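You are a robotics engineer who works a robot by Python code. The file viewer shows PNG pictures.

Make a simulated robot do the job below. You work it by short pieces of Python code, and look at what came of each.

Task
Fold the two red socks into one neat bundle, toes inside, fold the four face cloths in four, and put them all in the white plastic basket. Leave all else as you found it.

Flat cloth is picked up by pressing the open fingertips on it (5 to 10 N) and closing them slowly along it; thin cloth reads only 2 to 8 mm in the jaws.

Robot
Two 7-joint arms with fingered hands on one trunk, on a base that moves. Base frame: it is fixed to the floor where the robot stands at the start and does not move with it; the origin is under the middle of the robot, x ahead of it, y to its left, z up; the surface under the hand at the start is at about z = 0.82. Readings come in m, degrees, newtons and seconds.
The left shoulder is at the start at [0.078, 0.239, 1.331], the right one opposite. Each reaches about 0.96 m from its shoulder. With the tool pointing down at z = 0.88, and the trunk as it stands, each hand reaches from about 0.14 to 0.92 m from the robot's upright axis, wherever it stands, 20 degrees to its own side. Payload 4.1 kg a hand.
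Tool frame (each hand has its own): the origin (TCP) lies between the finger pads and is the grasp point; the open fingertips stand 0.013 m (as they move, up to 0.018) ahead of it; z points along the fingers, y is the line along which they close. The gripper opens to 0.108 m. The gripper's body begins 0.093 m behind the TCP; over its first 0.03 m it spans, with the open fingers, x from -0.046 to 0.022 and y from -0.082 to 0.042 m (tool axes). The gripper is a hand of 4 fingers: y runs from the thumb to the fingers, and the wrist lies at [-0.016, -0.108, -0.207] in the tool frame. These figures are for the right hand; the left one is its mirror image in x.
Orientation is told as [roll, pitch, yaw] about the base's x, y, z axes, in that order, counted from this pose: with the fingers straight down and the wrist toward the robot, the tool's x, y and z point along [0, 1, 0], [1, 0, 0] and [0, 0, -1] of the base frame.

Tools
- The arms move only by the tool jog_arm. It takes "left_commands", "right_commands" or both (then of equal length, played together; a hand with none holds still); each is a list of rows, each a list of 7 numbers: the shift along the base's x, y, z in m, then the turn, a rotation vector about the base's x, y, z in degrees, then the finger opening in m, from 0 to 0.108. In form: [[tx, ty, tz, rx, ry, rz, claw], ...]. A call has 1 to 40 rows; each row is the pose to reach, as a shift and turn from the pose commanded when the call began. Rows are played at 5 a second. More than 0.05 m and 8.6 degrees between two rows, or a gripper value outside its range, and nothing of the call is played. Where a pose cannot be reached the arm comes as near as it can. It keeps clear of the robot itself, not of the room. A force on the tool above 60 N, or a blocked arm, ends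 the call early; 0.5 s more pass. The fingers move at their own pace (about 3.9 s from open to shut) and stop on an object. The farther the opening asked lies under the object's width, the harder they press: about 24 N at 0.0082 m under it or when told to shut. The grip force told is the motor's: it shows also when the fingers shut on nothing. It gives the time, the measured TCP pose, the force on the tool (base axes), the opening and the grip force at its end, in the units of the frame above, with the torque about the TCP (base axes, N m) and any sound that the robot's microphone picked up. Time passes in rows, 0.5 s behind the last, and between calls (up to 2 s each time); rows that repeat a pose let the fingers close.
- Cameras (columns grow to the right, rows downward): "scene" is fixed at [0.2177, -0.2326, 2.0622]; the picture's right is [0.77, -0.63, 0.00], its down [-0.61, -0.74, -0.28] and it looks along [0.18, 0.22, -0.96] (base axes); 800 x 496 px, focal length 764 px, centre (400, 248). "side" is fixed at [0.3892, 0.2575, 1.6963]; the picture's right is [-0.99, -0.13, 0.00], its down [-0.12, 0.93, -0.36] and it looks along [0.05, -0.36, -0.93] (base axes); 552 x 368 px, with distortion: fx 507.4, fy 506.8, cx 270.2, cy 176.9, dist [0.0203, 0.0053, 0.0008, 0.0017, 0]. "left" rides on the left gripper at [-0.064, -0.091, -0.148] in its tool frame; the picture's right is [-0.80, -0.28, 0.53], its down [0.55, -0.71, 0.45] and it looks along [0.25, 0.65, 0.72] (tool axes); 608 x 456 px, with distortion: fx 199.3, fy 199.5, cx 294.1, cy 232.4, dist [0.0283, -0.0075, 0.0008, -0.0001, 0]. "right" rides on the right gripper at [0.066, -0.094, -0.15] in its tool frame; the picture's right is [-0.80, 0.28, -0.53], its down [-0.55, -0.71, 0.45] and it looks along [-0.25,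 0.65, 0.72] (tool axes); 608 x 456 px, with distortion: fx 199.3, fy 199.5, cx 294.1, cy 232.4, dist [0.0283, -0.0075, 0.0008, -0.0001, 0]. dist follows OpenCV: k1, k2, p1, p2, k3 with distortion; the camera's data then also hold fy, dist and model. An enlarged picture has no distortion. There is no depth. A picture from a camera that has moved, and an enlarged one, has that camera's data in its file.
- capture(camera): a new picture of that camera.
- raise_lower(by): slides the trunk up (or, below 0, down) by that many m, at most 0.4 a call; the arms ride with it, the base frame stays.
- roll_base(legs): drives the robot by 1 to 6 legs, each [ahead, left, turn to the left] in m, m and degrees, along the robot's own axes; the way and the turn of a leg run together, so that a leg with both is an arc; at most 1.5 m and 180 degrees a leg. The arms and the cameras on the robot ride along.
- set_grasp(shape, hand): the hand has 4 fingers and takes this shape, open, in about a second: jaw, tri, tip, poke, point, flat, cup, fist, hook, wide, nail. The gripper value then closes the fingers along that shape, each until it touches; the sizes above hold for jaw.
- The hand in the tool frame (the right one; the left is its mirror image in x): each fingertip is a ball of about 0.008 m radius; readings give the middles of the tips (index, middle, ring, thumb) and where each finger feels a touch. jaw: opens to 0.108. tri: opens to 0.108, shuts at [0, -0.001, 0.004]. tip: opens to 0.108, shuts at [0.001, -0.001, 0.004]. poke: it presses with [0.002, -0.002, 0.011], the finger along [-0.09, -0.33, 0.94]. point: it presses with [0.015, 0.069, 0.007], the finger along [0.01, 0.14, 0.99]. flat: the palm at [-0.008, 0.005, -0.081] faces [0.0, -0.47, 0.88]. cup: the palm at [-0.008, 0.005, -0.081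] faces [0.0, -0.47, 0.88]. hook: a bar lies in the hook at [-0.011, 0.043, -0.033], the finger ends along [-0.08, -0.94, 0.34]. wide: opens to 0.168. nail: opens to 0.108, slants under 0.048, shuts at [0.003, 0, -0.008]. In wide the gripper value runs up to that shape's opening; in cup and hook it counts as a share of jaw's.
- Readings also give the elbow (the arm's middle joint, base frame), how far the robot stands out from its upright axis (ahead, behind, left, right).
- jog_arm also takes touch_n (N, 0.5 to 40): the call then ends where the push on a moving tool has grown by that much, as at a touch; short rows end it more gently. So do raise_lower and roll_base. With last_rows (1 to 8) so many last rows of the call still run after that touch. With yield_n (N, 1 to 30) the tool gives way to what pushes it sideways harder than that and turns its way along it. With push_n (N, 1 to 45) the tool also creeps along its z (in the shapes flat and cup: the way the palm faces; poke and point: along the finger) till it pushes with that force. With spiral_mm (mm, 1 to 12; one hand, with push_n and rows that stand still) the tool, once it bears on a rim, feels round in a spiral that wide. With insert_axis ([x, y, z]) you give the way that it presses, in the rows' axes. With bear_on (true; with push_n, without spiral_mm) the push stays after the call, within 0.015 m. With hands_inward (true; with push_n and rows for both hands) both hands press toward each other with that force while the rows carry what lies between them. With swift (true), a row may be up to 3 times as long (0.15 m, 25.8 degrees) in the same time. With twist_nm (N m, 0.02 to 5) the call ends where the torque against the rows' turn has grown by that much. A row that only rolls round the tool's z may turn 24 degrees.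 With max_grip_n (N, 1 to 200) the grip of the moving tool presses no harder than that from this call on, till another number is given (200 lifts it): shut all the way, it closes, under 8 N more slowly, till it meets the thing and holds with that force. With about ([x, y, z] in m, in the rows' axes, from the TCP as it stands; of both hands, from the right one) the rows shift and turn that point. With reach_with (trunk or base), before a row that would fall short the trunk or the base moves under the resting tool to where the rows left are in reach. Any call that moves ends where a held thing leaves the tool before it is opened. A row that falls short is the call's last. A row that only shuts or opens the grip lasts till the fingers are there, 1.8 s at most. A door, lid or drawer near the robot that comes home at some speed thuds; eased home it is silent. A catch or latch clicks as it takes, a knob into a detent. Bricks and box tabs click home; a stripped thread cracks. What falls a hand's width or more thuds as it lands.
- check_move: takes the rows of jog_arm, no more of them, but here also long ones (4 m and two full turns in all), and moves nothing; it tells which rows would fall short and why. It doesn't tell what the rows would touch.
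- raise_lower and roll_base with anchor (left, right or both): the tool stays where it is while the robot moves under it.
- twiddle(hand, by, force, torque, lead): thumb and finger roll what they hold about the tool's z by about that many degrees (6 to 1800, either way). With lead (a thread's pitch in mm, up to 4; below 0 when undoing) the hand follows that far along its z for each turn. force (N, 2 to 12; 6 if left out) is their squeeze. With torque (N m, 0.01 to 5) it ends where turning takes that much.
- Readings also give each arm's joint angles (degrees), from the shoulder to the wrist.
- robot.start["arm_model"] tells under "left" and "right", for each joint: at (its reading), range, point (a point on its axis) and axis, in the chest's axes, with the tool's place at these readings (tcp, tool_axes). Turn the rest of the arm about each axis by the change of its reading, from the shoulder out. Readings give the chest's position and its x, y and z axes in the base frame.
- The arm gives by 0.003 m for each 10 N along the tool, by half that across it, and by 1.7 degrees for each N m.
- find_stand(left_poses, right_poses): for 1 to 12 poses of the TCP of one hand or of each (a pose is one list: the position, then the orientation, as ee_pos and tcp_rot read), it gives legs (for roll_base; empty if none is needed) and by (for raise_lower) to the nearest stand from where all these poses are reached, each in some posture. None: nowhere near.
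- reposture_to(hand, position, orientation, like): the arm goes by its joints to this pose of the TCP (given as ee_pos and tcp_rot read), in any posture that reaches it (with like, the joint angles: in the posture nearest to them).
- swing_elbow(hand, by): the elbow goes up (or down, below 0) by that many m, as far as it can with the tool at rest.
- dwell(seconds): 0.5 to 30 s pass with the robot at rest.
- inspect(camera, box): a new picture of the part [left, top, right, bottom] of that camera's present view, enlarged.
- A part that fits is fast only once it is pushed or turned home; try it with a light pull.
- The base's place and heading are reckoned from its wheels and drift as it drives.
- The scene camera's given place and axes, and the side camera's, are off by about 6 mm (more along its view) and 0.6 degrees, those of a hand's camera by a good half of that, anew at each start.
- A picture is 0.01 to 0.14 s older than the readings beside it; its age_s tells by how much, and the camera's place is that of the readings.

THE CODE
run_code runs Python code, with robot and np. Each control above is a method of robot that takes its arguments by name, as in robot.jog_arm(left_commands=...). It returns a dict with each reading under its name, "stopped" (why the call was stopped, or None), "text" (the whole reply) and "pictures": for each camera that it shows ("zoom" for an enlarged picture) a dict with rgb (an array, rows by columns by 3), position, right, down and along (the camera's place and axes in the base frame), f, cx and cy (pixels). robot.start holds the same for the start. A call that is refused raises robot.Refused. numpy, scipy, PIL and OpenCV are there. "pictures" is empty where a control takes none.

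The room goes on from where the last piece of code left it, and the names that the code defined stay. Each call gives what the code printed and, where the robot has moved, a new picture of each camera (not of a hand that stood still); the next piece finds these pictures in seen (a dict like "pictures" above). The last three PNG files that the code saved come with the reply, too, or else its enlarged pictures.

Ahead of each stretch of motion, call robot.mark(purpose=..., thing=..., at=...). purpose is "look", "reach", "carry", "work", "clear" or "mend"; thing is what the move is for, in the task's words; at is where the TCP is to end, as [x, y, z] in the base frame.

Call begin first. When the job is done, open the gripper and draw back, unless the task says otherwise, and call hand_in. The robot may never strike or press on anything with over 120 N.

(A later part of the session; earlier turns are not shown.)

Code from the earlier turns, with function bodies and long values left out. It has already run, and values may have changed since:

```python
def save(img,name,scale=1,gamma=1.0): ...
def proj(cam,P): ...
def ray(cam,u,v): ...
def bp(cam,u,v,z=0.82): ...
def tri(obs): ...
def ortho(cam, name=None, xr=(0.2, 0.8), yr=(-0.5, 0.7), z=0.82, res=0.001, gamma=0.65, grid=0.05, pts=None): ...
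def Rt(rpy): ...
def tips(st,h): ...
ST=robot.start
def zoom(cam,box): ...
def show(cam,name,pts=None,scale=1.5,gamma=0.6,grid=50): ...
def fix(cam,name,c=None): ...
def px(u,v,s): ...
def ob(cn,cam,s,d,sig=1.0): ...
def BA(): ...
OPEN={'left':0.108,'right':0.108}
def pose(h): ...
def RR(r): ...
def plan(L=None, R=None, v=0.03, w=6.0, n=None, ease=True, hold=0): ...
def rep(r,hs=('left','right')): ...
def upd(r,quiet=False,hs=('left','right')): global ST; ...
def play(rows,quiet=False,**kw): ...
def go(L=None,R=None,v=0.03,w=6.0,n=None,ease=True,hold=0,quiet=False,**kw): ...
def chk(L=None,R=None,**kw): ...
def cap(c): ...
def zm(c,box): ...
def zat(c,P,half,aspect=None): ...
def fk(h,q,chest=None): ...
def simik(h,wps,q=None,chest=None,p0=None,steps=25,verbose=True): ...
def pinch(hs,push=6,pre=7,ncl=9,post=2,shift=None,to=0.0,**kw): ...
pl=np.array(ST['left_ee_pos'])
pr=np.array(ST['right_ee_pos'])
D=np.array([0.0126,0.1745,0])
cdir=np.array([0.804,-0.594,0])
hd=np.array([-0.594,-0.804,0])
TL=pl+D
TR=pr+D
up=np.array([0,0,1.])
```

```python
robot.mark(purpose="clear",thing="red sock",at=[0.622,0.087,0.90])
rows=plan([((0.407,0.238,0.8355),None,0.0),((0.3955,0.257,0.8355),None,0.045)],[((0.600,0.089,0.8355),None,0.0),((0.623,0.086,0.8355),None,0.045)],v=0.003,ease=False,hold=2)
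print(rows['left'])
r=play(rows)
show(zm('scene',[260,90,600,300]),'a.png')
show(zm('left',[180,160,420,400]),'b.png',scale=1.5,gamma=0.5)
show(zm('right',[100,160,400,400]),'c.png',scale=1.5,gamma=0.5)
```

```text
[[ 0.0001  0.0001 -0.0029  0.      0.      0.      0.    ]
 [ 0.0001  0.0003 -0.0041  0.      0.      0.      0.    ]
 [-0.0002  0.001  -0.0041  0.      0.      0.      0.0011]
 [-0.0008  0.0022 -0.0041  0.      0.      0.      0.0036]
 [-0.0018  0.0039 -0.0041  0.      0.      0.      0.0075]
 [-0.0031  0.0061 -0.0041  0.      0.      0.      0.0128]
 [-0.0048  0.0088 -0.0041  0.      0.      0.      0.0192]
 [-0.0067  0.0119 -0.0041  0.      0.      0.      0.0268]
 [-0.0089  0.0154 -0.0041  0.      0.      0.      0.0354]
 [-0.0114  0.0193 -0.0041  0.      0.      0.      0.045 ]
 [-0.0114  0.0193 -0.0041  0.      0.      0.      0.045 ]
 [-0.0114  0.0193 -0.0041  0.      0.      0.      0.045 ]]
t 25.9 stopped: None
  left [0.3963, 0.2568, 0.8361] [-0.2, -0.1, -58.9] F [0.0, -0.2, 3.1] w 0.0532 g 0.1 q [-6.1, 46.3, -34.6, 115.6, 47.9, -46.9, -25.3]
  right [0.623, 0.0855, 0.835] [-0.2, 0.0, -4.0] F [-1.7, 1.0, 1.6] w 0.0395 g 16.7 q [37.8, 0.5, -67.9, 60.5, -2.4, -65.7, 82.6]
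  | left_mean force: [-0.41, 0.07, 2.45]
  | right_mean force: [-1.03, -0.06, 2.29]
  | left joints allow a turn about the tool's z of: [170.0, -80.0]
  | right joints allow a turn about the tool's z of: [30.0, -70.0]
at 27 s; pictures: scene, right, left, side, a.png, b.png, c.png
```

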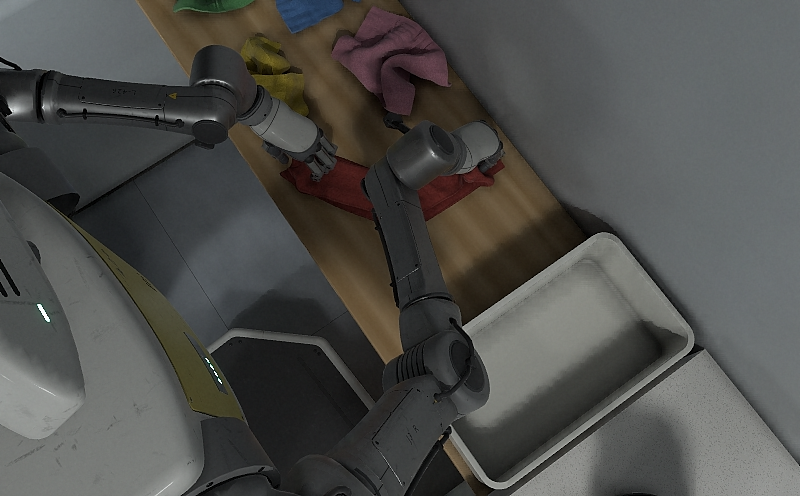

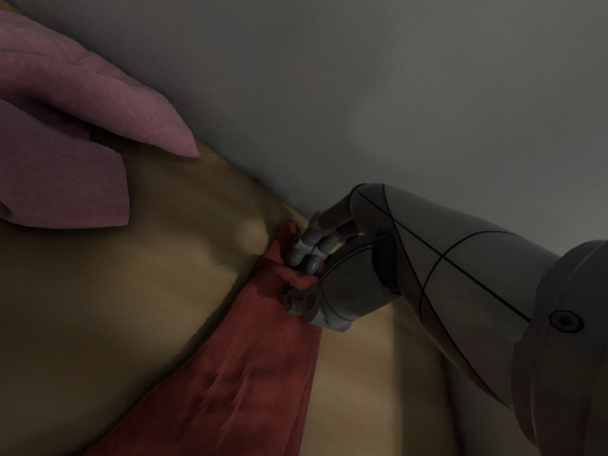

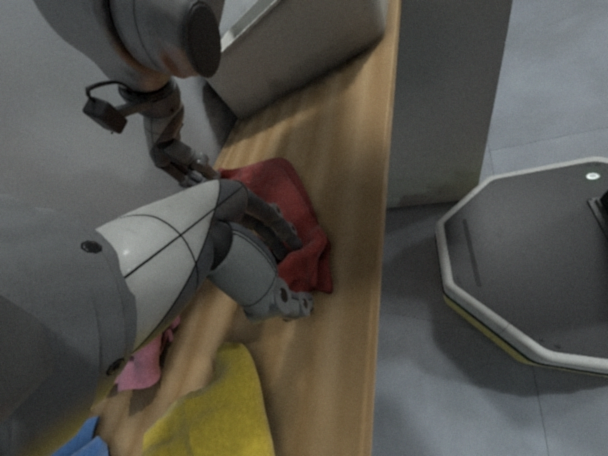

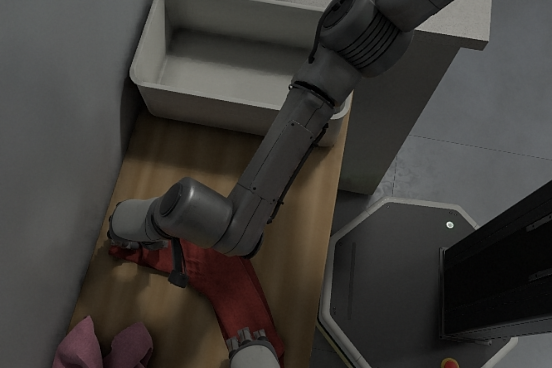

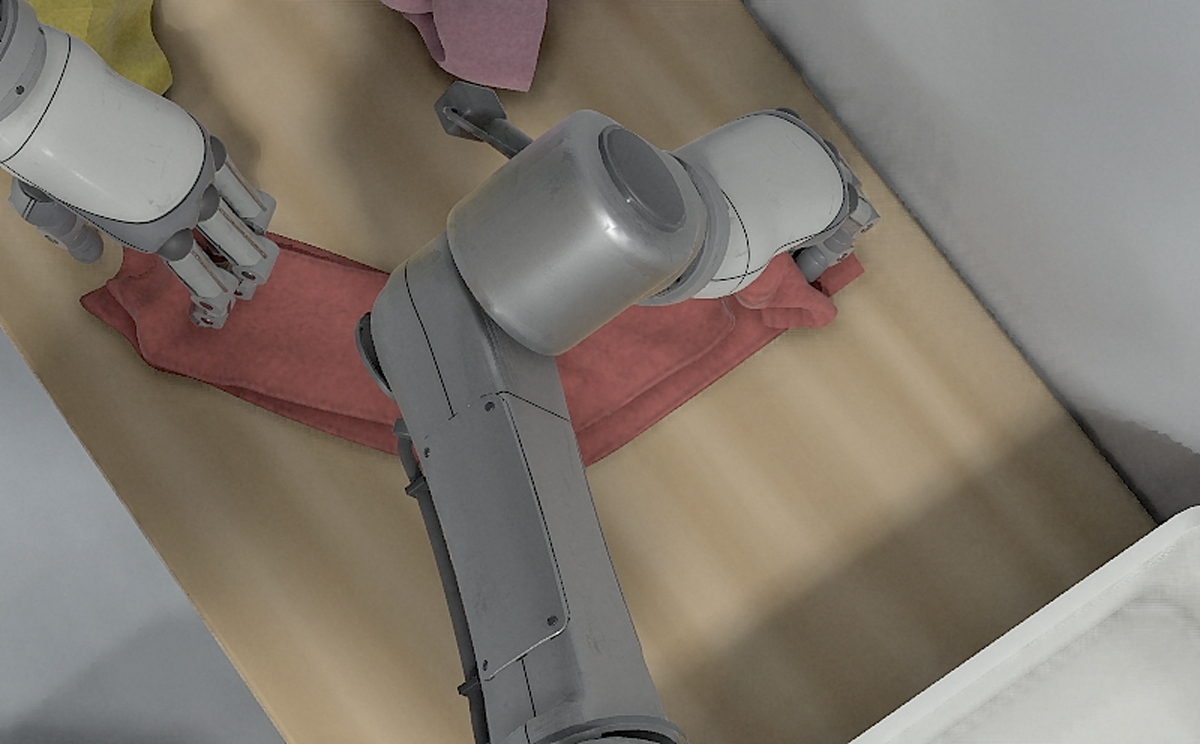

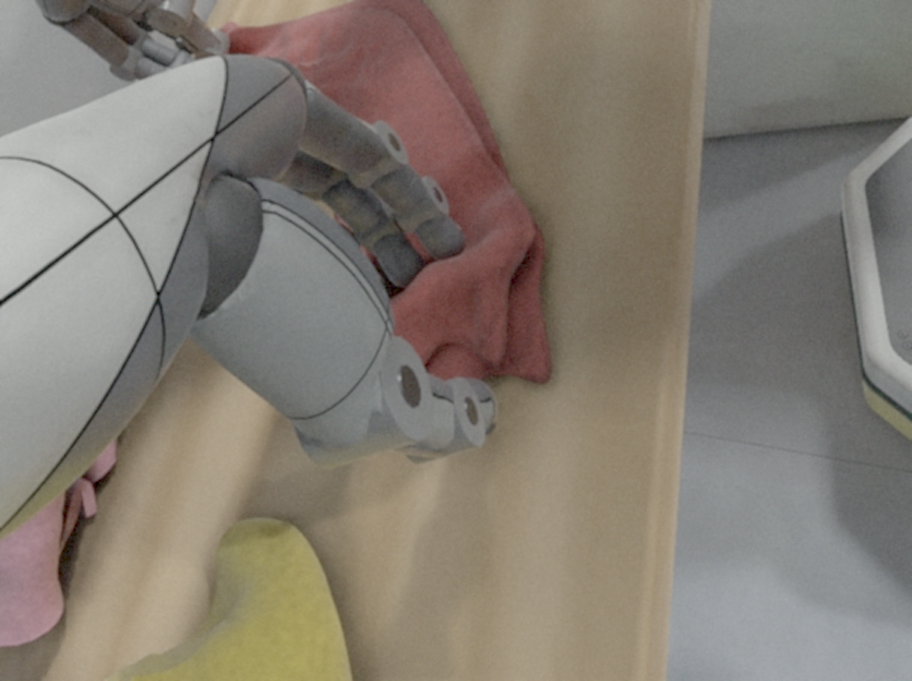

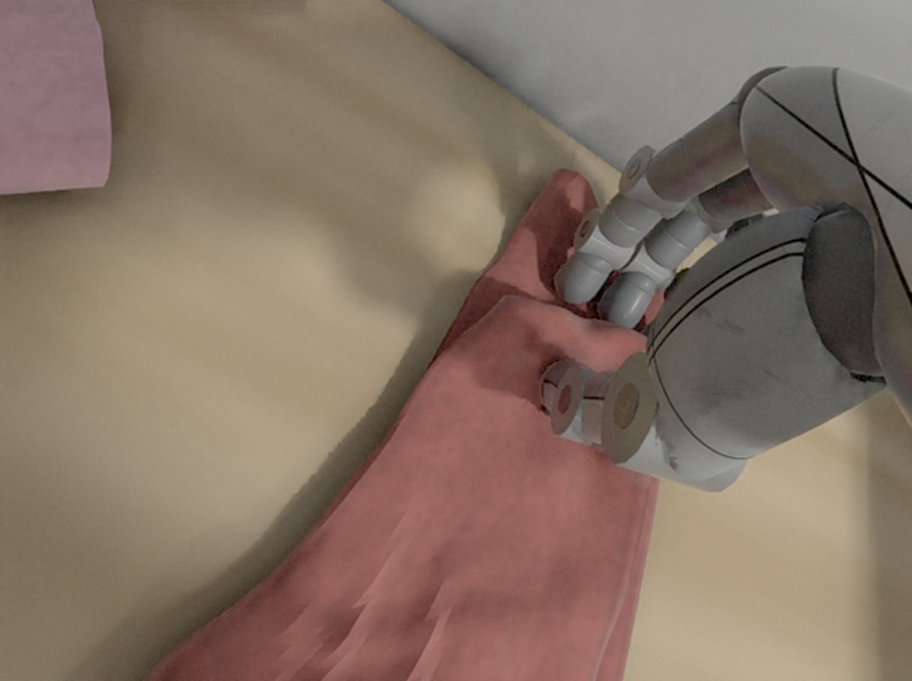

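```python
print(ST['left_fingertips'],ST['right_fingertips'])
r=go([((0.396,0.257,0.865),),((0.385,0.275,0.895),)],[((0.622,0.085,0.87),),((0.59,0.02,0.92),)],v=0.02)
show(zm('scene',[260,90,600,300]),'a.png')
show(zm('left',[180,160,420,400]),'b.png',scale=1.5,gamma=0.5)
show(zm('side',[80,170,320,368]),'c.png',scale=2,gamma=0.5)
```

```text
[[-0.0094, 0.0379, 0.0041], [0.0101, 0.0366, 0.0042], [0.0269, 0.0304, 0.0], [0.0026, -0.0309, 0.0034]] [[0.0065, 0.0219, 0.0019], [-0.0096, 0.0284, 0.0017], [-0.0272, 0.0293, -0.0001], [0.0003, -0.011, -0.0008]]
t 29.2 stopped: None
  left [0.385, 0.2757, 0.8941] [-0.2, 0.0, -58.9] F [-0.4, 0.0, 0.5] w 0.0455 g 0.0 q [-8.9, 52.4, -29.7, 125.1, 50.7, -50.5, -21.9]
  right [0.5896, 0.0205, 0.9197] [-0.1, -0.1, -4.0] F [0.7, 1.2, -1.1] w 0.0451 g 0.1 q [33.6, 13.4, -64.0, 90.9, -0.6, -82.3, 77.1]
  | left joints allow a turn about the tool's z of: [250.0, -90.0]
  | right joints allow a turn about the tool's z of: [60.0, -180.0]
at 29 s; pictures: scene, right, left, side, a.png, b.png, c.png
```

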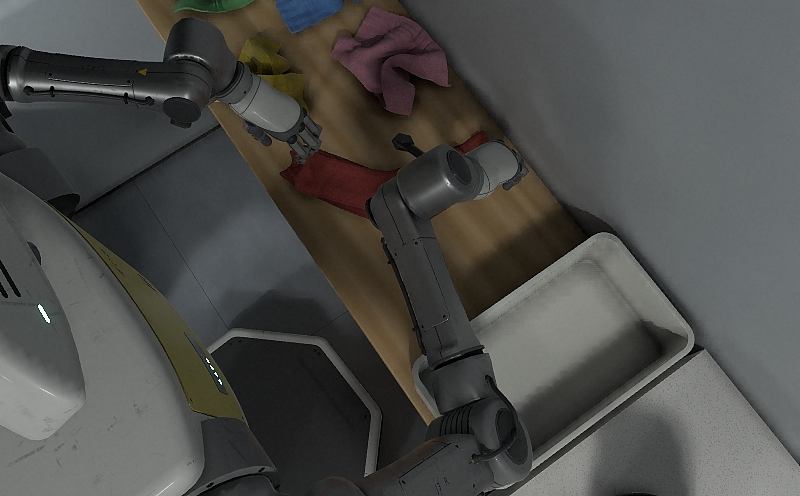

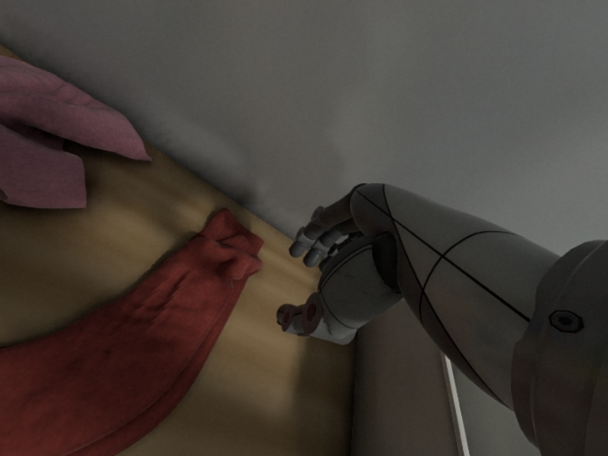

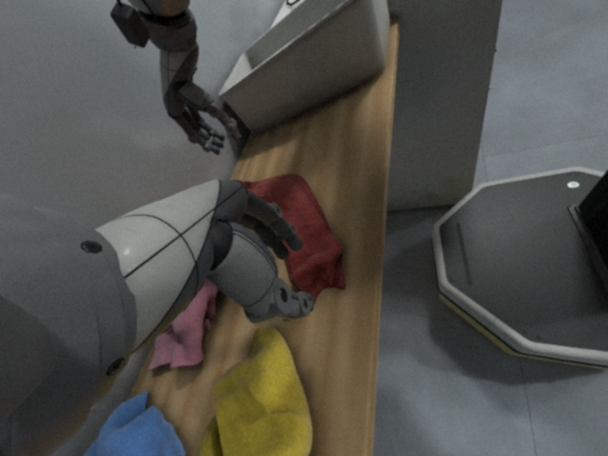

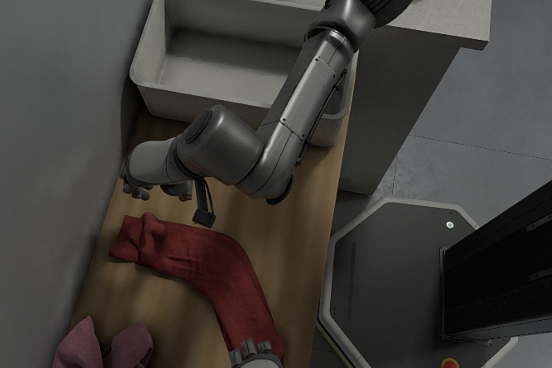

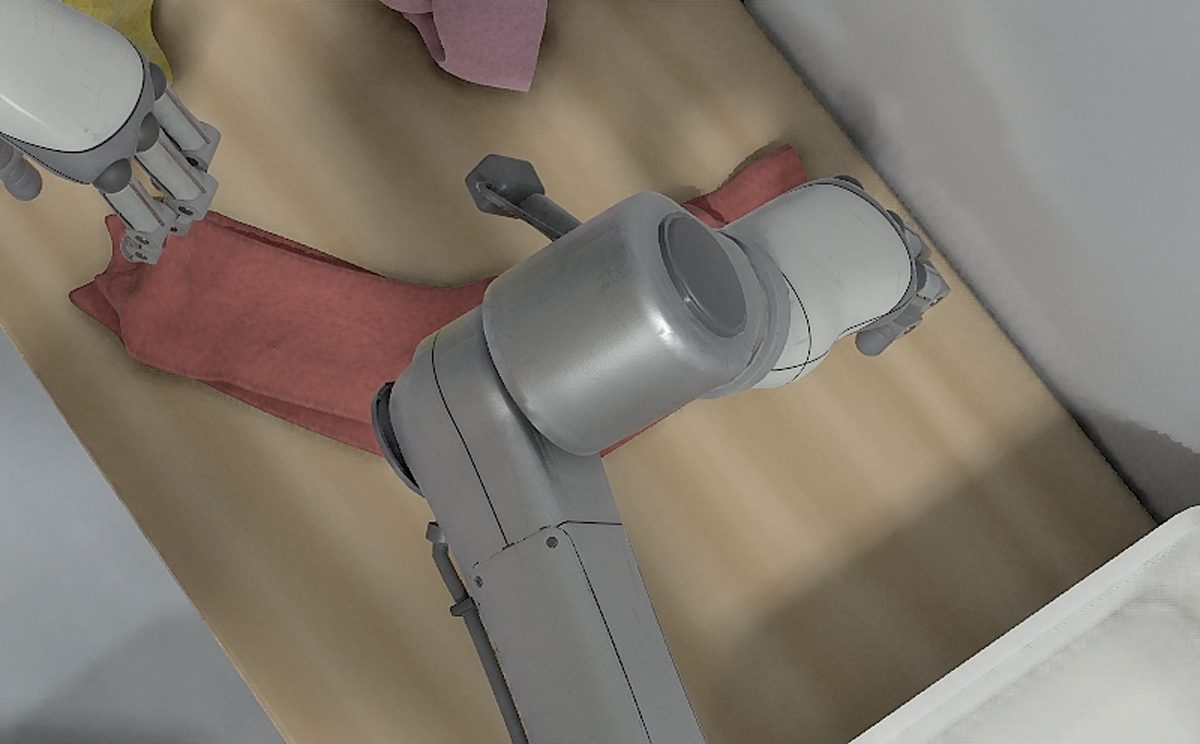

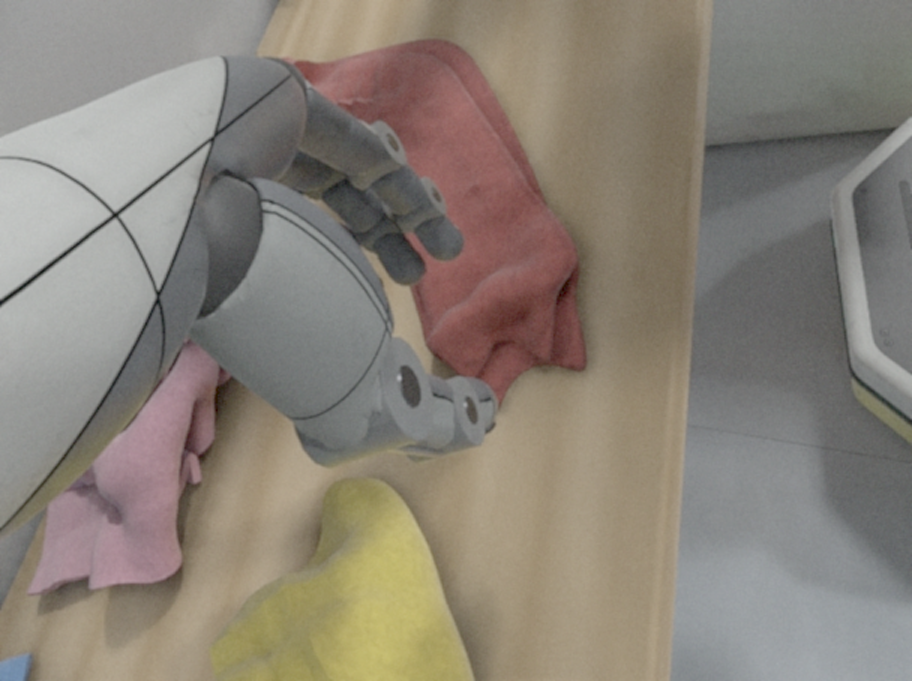

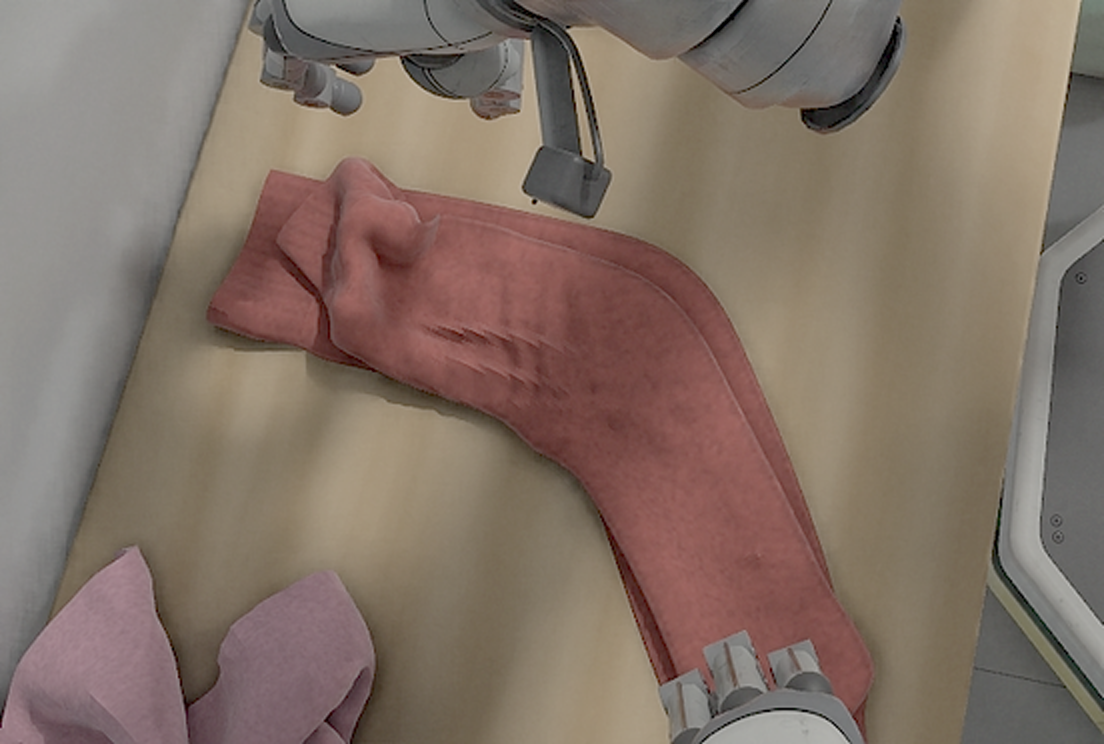

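```python
Zs=zat('side',[0.63,0.08,0.83],0.07); show(Zs,'a.png',scale=2,gamma=0.5)
Zr=zm('right',[160,190,290,300]); show(Zr,'b.png',scale=1.8,gamma=0.5)
Zt=zat('scene',[0.40,0.25,0.83],0.07); show(Zt,'c.png',scale=1.4,gamma=0.5)
print(ST['left_ee_pos'],ST['right_ee_pos'])
```

```text
[0.385, 0.2757, 0.8941] [0.5896, 0.0205, 0.9197]
at 29 s; pictures: a.png, b.png, c.png
```

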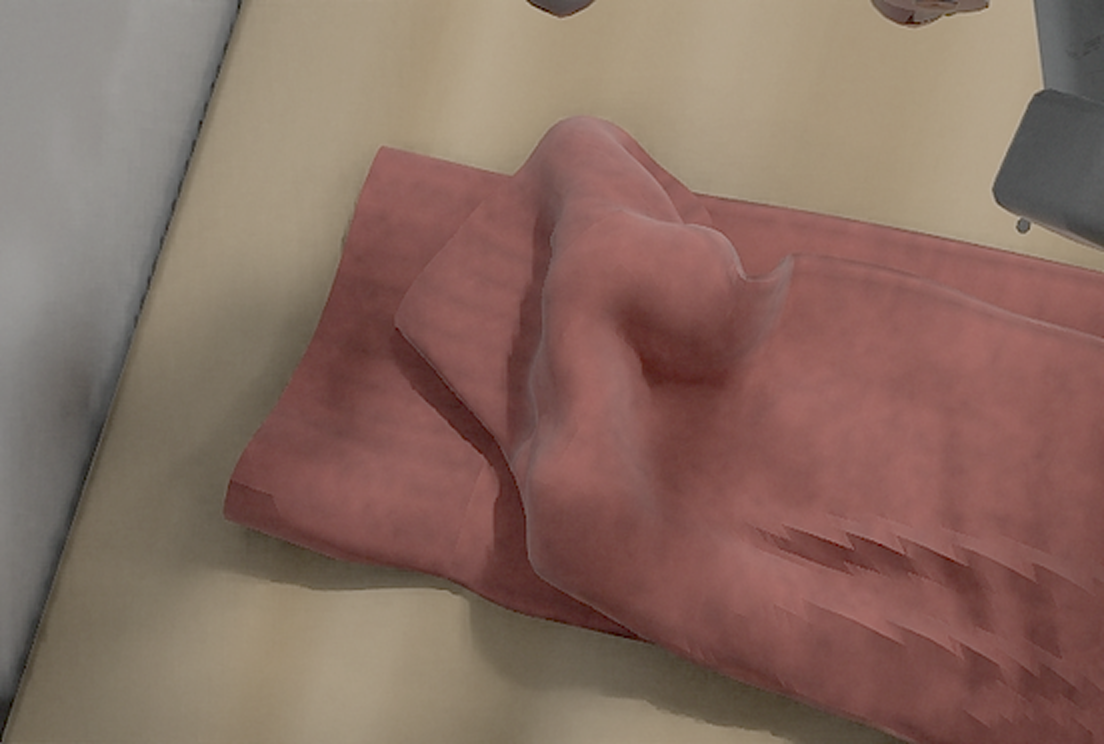

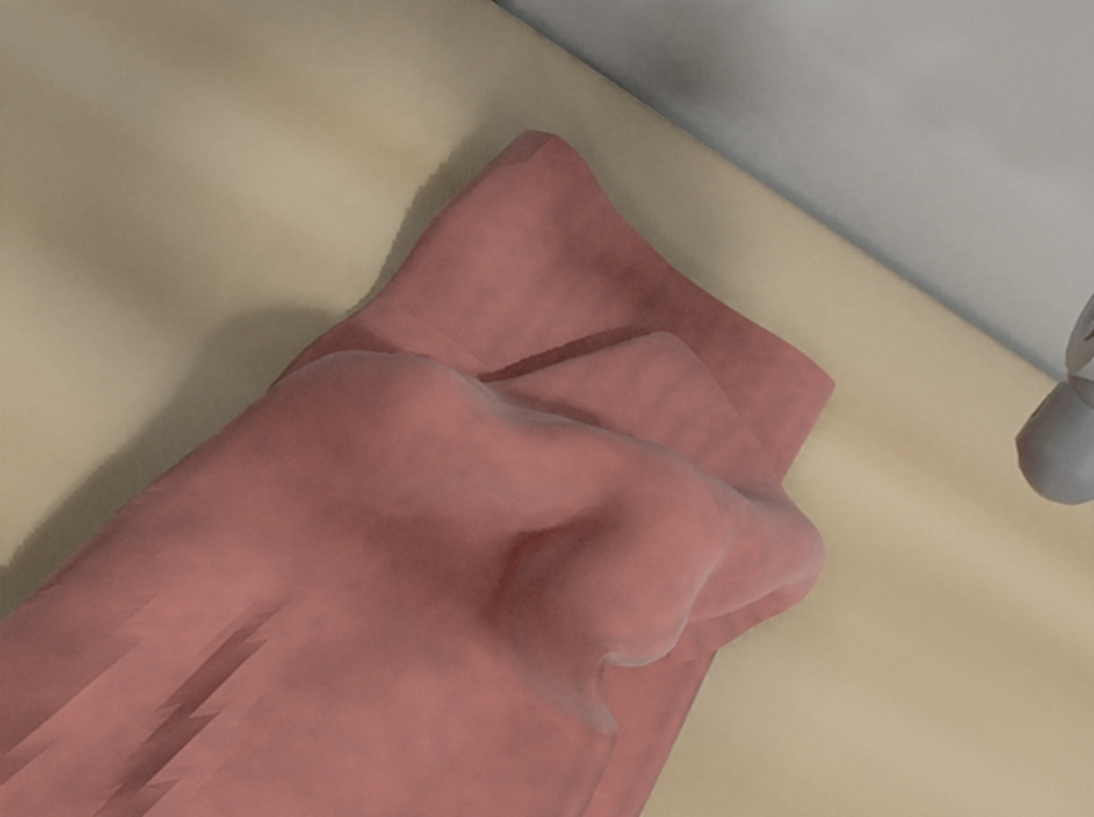

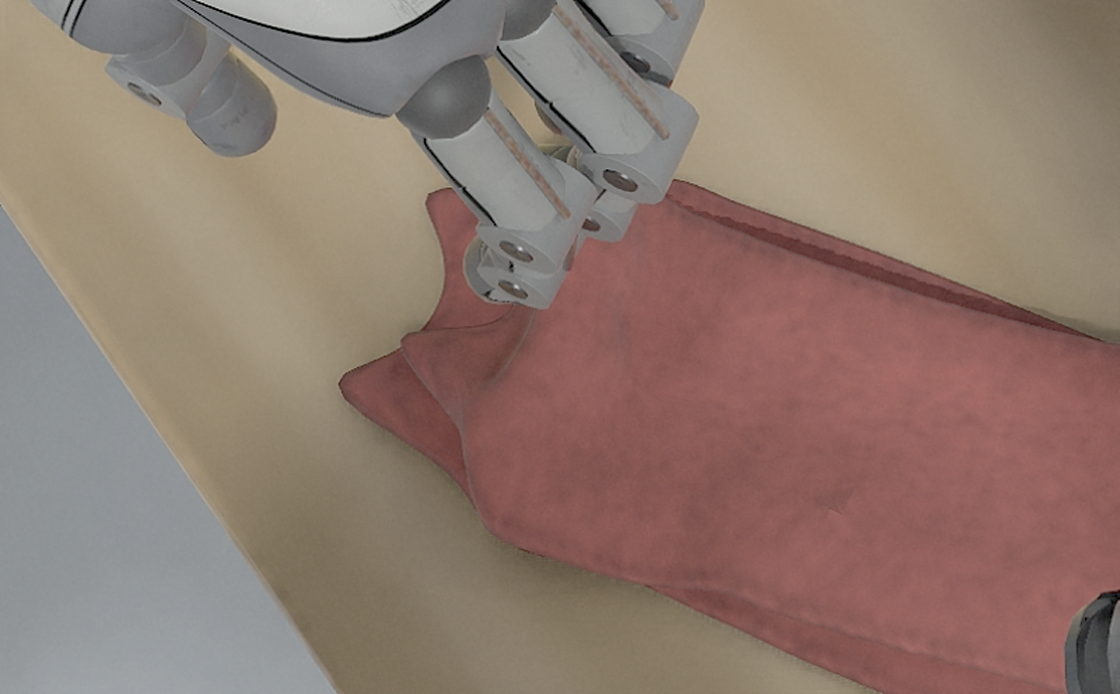

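```python
def B(cam,u,v,s,z=0.823): return bp(cam,*px(u,v,s),z)
def T(*obs):
    P,e=tri([(c,*px(u,v,s)) for c,u,v,s in obs]); return P,np.abs(e).max()
for n,(u,v) in dict(ear2=(340,385),ear1=(430,195),notch=(440,290),Bear=(403,341),sideR=(495,535),sideL=(675,180),lowedge=(880,690)).items(): print(n,B(Zt,u,v,1.4))
print('B corner',T((Zs,395,322,2),(Zr,663,331,1.8)))
print('A cuff R',T((Zs,380,147,2),(Zr,835,383,1.8)))
print('A cuff L',T((Zs,228,490,2),(Zr,530,131,1.8)))
print('bump R',T((Zs,583,117,2),(Zr,822,550,1.8)))
print('B edge',T((Zs,793,256,2),(Zr,615,728,1.8)))
ortho(zm('side',[80,170,320,368]),'a.png',xr=(0.33,0.75),yr=(-0.05,0.35),res=0.0005,z=0.824,grid=0.02)
ortho(zm('scene',[260,90,600,300]),'b.png',xr=(0.33,0.75),yr=(-0.05,0.35),res=0.0005,z=0.824,grid=0.02)
# keep changes of the opening at 4 mm or more per row
_plan=plan
def plan(*a,**k):
    out=_plan(*a,**k)
    for h,A in out.items():
        o=OPEN[h]; fin=A[-1,6]
        for i in range(len(A)):
            if abs(A[i,6]-fin)<0.004: A[i,6]=fin
            elif abs(A[i,6]-o)<0.004: A[i,6]=o
            o=A[i,6]
    return out
```

```text
ear2 [0.3614 0.274  0.823 ]
ear1 [0.4007 0.296  0.823 ]
notch [0.3898 0.2779 0.823 ]
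Bear [0.3772 0.2736 0.823 ]
sideR [0.3666 0.2281 0.823 ]
sideL [0.4419 0.2671 0.823 ]
lowedge [0.407  0.1531 0.823 ]
B corner (array([0.6629, 0.0735, 0.8272]), np.float64(0.9))
A cuff R (array([0.675 , 0.0387, 0.8226]), np.float64(0.9))
A cuff L (array([0.6844, 0.1111, 0.8321]), np.float64(2.7))
bump R (array([0.6332, 0.0319, 0.8363]), np.float64(0.7))
B edge (array([0.5863, 0.0547, 0.8443]), np.float64(2.8))
at 29 s; pictures: a.png, b.png
```

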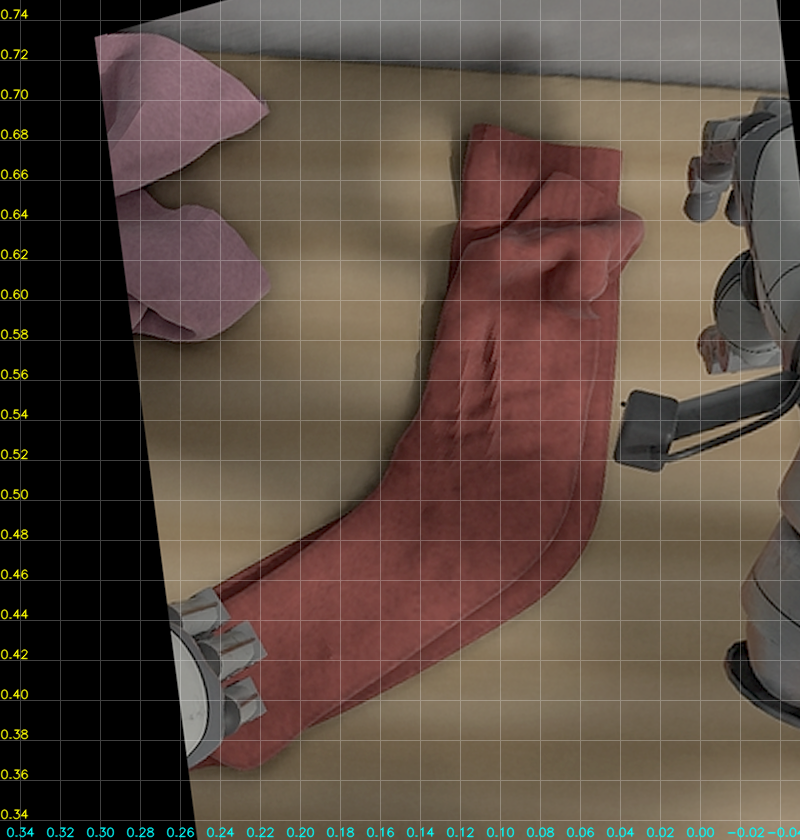

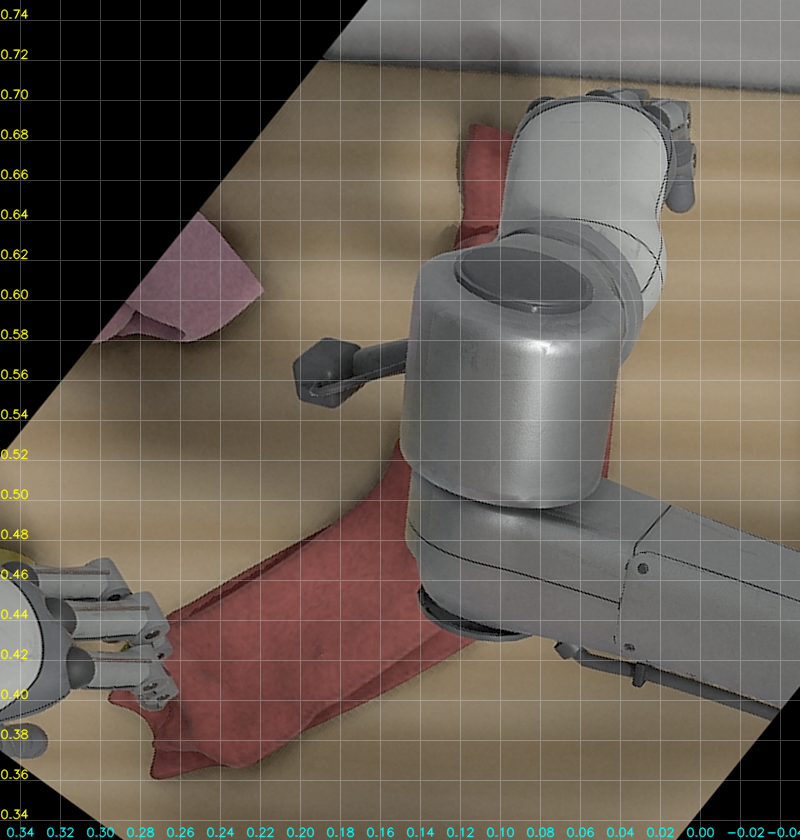

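```python
robot.mark(purpose="mend",thing="red sock cuff",at=[0.623,0.086,0.835])
r=go([((0.393,0.264,0.87),-59,0.035),((0.396,0.260,0.848),-59,0.035)],
     [((0.605,0.066,0.885),(0,-1.5,-8),0.071),((0.6085,0.0735,0.848),(0,-1.5,-8.5),0.071)],v=0.014,hold=1)
print(tips(ST,'right'),tips(ST,'left'))
r=go(R=[((0.6085,0.0735,0.834),(0,-1.5,-8.5),0.071)],v=0.006)
print(tips(ST,'right'))
show(zm('right',[190,190,390,340]),'a.png',scale=1.5,gamma=0.5)
show(zat('side',[0.63,0.08,0.83],0.07),'b.png',scale=1.5,gamma=0.5)
```

```text
t 31.2 stopped: None
  left [0.3958, 0.2601, 0.8478] [0.2, -0.3, -58.9] F [0.6, -1.2, 0.3] w 0.0325 g 0.1 q [-6.8, 47.2, -33.5, 117.6, 47.9, -47.6, -24.7]
  right [0.6088, 0.0729, 0.8479] [0.0, -1.2, -8.5] F [-0.1, 0.0, 0.5] w 0.0703 g 0.0 q [35.6, 2.5, -67.7, 67.2, -5.2, -72.1, 86.4]
  | left joints allow a turn about the tool's z of: [180.0, -80.0]
  | right joints allow a turn about the tool's z of: [30.0, -80.0]
[[0.652  0.0758 0.8449]
 [0.6497 0.056  0.8446]
 [0.6477 0.0401 0.8486]
 [0.5661 0.0742 0.8432]] [[0.4018 0.2351 0.8429]
 [0.4179 0.2428 0.8441]
 [0.4323 0.2515 0.8476]
 [0.385  0.2825 0.8453]]
t 32.4 stopped: None
  right [0.6084, 0.074, 0.8359] [0.1, -1.6, -8.5] F [1.1, -1.9, 5.1] w 0.0703 g 0.1 q [35.3, 1.7, -68.3, 64.4, -6.2, -69.9, 87.4]
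  | right joints allow a turn about the tool's z of: [30.0, -80.0]
[[0.6516 0.077  0.8332]
 [0.6493 0.0571 0.8329]
 [0.6473 0.0412 0.8369]
 [0.5658 0.0753 0.8309]]
at 32 s; pictures: scene, right, left, side, a.png, b.png
```

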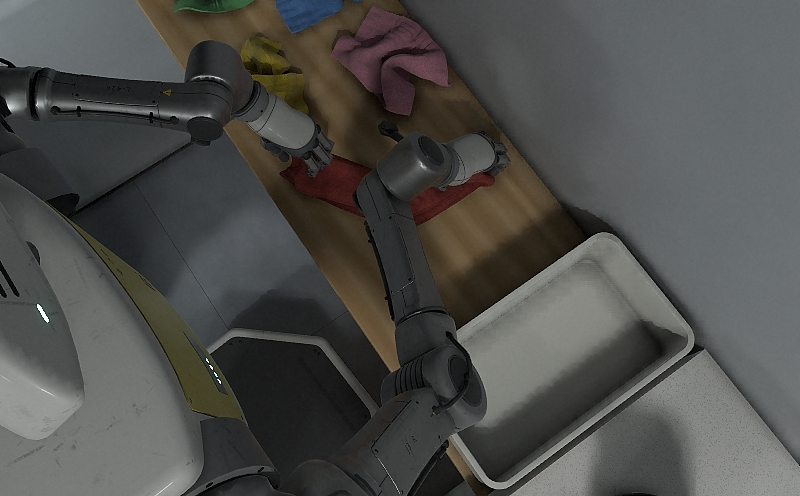

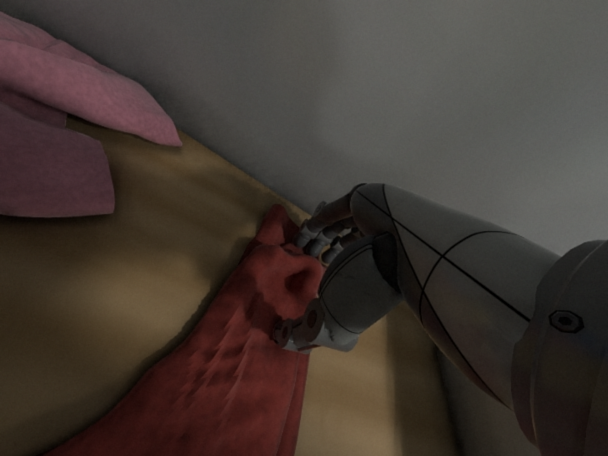

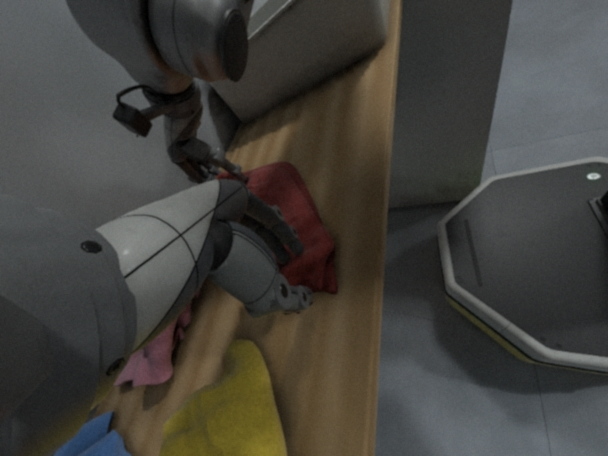

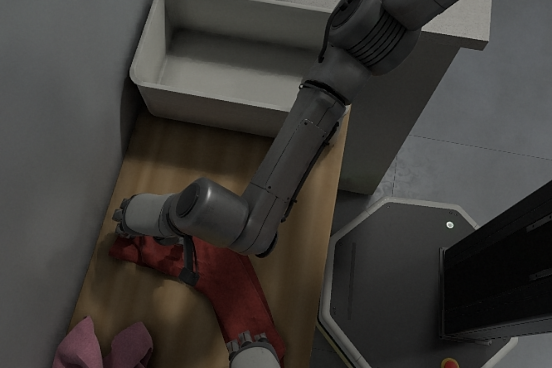

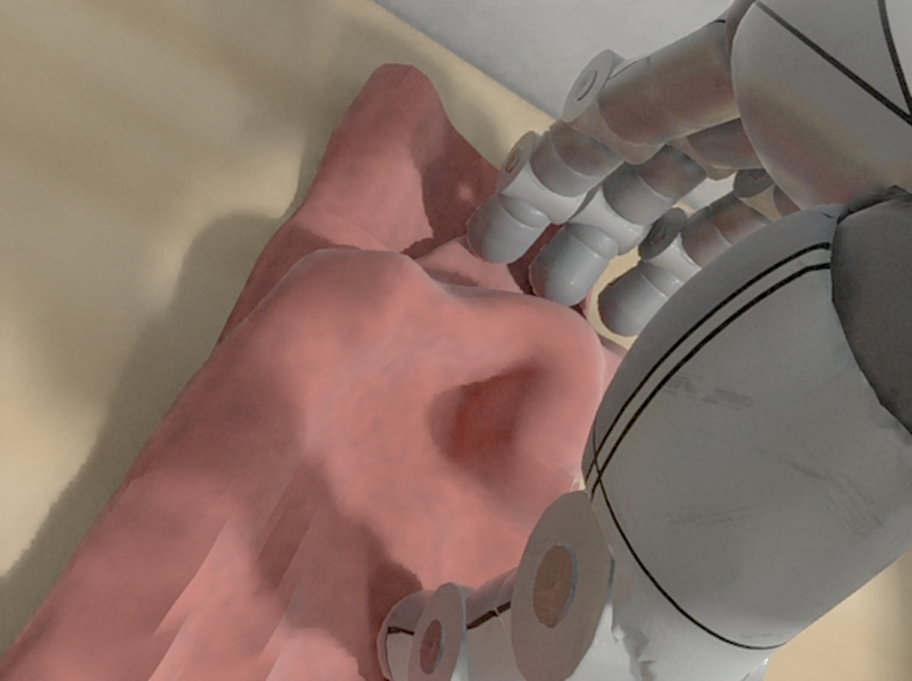

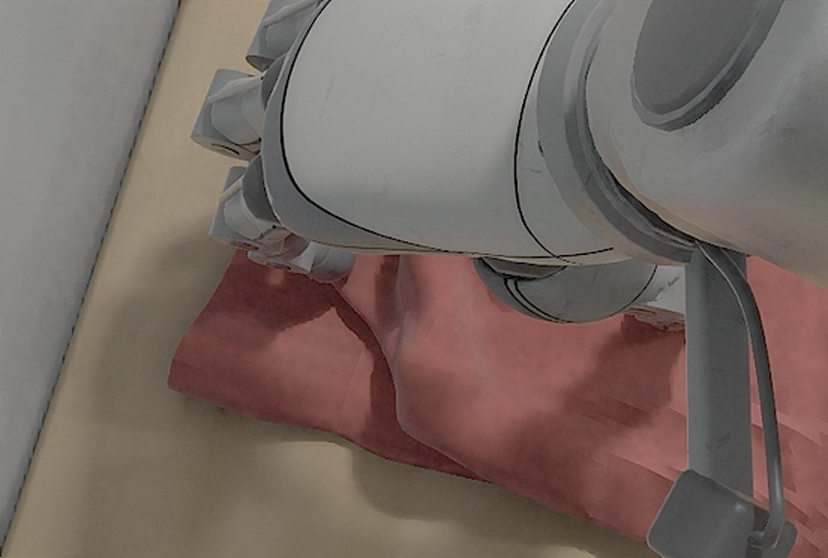

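```python
rows=plan(R=[((0.6084,0.074,0.8353),(0,0.3,-8.5),0.071)],n=2)
a=rows['right']; b=[]
p0,r0=pose('right')
for s in np.linspace(0,1,8)[1:]:
    yaw=-8.5+13*s; o=0.071+0.029*s; half=0.043+0.0145*s
    P=np.array([0.5658,0.0803,0])+half*np.array([np.cos(np.radians(yaw)),np.sin(np.radians(yaw)),0]); P[2]=0.8353
    b.append(np.r_[P-p0,np.degrees((RR((0,0.3,yaw))*r0.inv()).as_rotvec()),o])
A=np.vstack([a,b,b[-1:]]); print(A)
r=play({'right':A})
print(tips(ST,'right'))
show(zm('right',[190,190,390,340]),'a.png',scale=1.5,gamma=0.5)
show(zat('side',[0.63,0.08,0.83],0.07),'b.png',scale=1.5,gamma=0.5)
show(zat('scene',[0.63,0.08,0.83],0.07),'c.png',scale=1.2,gamma=0.5)
```

```text
[[ 0.      0.     -0.0003  0.091   0.947  -0.0006  0.071 ]
 [ 0.      0.     -0.0006  0.1819  1.8939 -0.0011  0.071 ]
 [ 0.0022  0.0011 -0.0006  0.1512  1.8967  1.8558  0.0751]
 [ 0.0044  0.0024 -0.0006  0.1205  1.8991  3.7128  0.0793]
 [ 0.0066  0.0038 -0.0006  0.0897  1.9013  5.5698  0.0834]
 [ 0.0087  0.0053 -0.0006  0.0589  1.9031  7.4268  0.0876]
 [ 0.0108  0.007  -0.0006  0.0281  1.9045  9.2837  0.0917]
 [ 0.0128  0.0089 -0.0006 -0.0028  1.9056 11.1407  0.0959]
 [ 0.0147  0.0108 -0.0006 -0.0337  1.9064 12.9977  0.1   ]
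 [ 0.0147  0.0108 -0.0006 -0.0337  1.9064 12.9977  0.1   ]]
t 34.9 stopped: None
  right [0.6242, 0.0849, 0.8358] [0.0, -0.4, 4.4] F [-1.4, -0.6, 7.6] w 0.1067 g 21.3 q [38.7, 3.9, -70.6, 63.6, 0.6, -60.5, 77.5]
  | right joints allow a turn about the tool's z of: [40.0, -60.0]
[[0.6753 0.0969 0.8297]
 [0.6824 0.079  0.8307]
 [0.6808 0.0614 0.8365]
 [0.5738 0.0753 0.8305]]
at 36 s; pictures: scene, right, side, a.png, b.png, c.png
```

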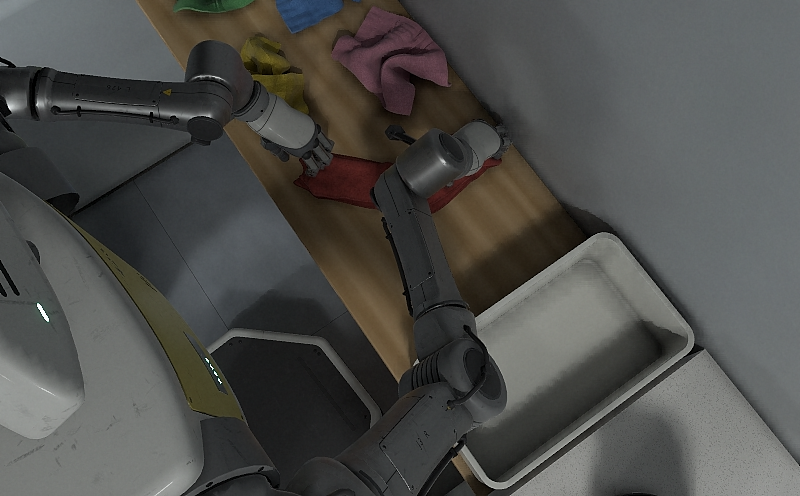

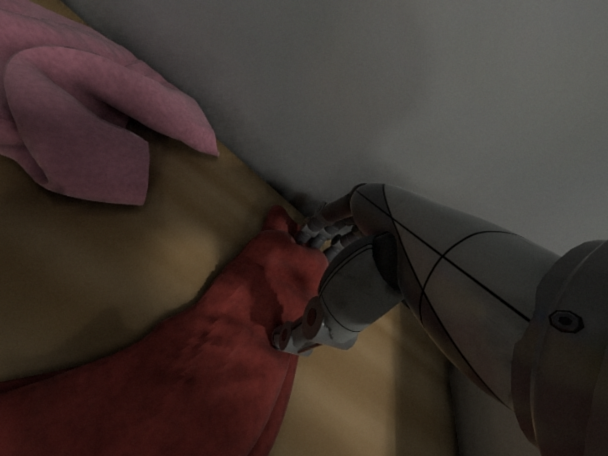

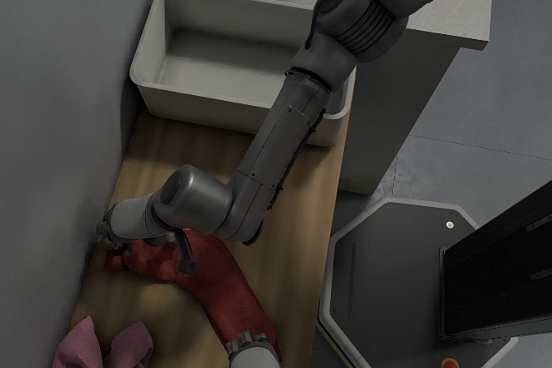

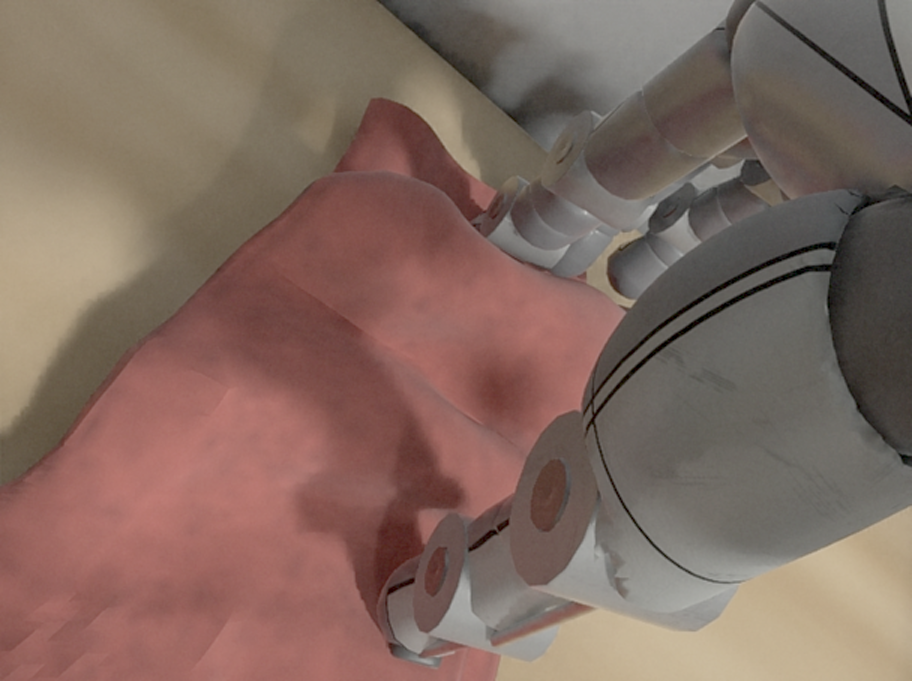

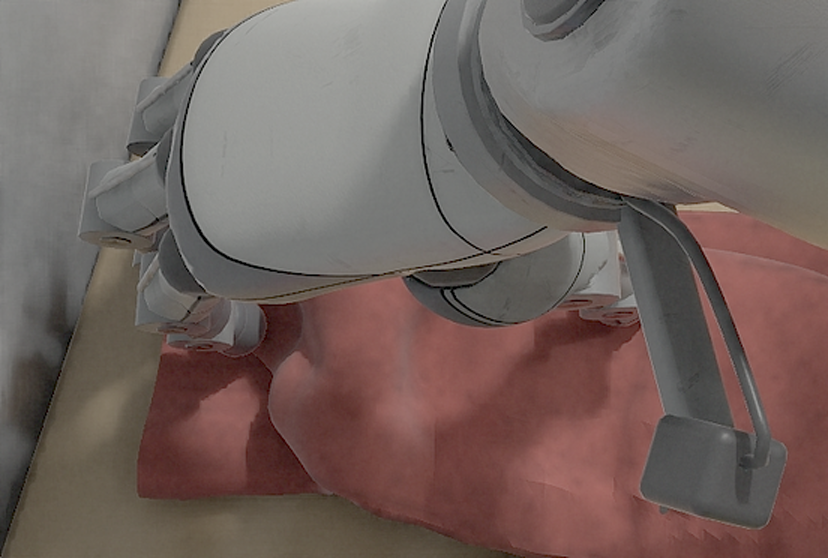

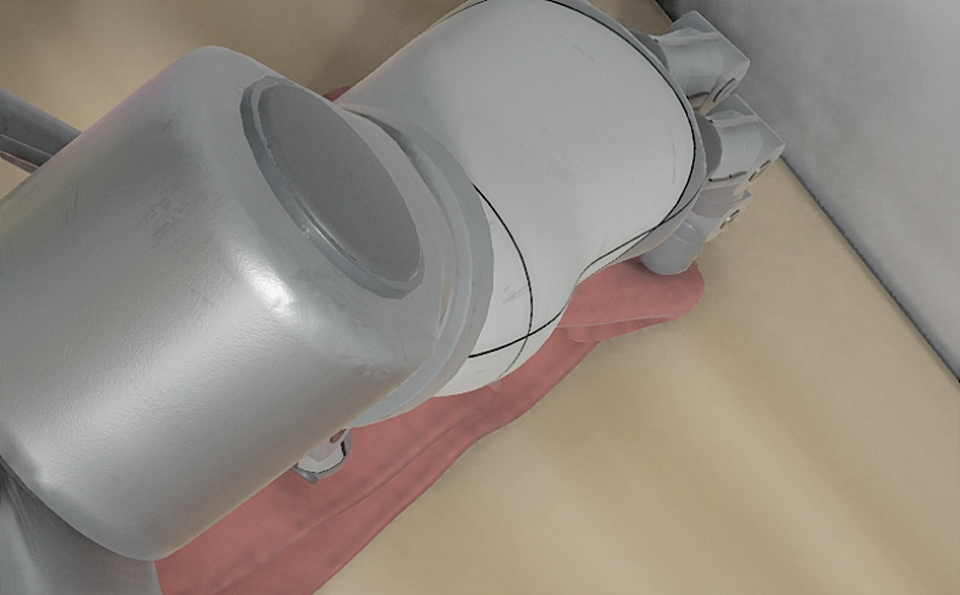

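```python
robot.mark(purpose="clear",thing="red sock cuff",at=[0.59,0.0,0.91])
r=go(R=[((0.621,0.084,0.865),(0,0,4),0.1),((0.59,0.0,0.91),(0,0,4),0.06)],v=0.02)
Zs=zat('side',[0.63,0.08,0.83],0.07); show(Zs,'c.png',scale=2,gamma=0.5)
Zr=zm('right',[150,180,290,300]); 
ortho(zm('side',[80,170,320,368]),'a.png',xr=(0.33,0.75),yr=(-0.05,0.35),res=0.0005,z=0.824,grid=0.02)
ortho(zm('scene',[260,90,600,300]),'b.png',xr=(0.33,0.75),yr=(-0.05,0.35),res=0.0005,z=0.824,grid=0.02)
```

```text
t 38.5 stopped: None
  right [0.5891, -0.0006, 0.9082] [0.1, 0.4, 4.0] F [0.0, 0.1, -0.5] w 0.0623 g 0.0 q [33.2, 18.7, -65.3, 93.4, 2.9, -75.2, 71.8]
  | right joints allow a turn about the tool's z of: [80.0, -80.0]
at 39 s; pictures: scene, right, side, c.png, a.png, b.png
```

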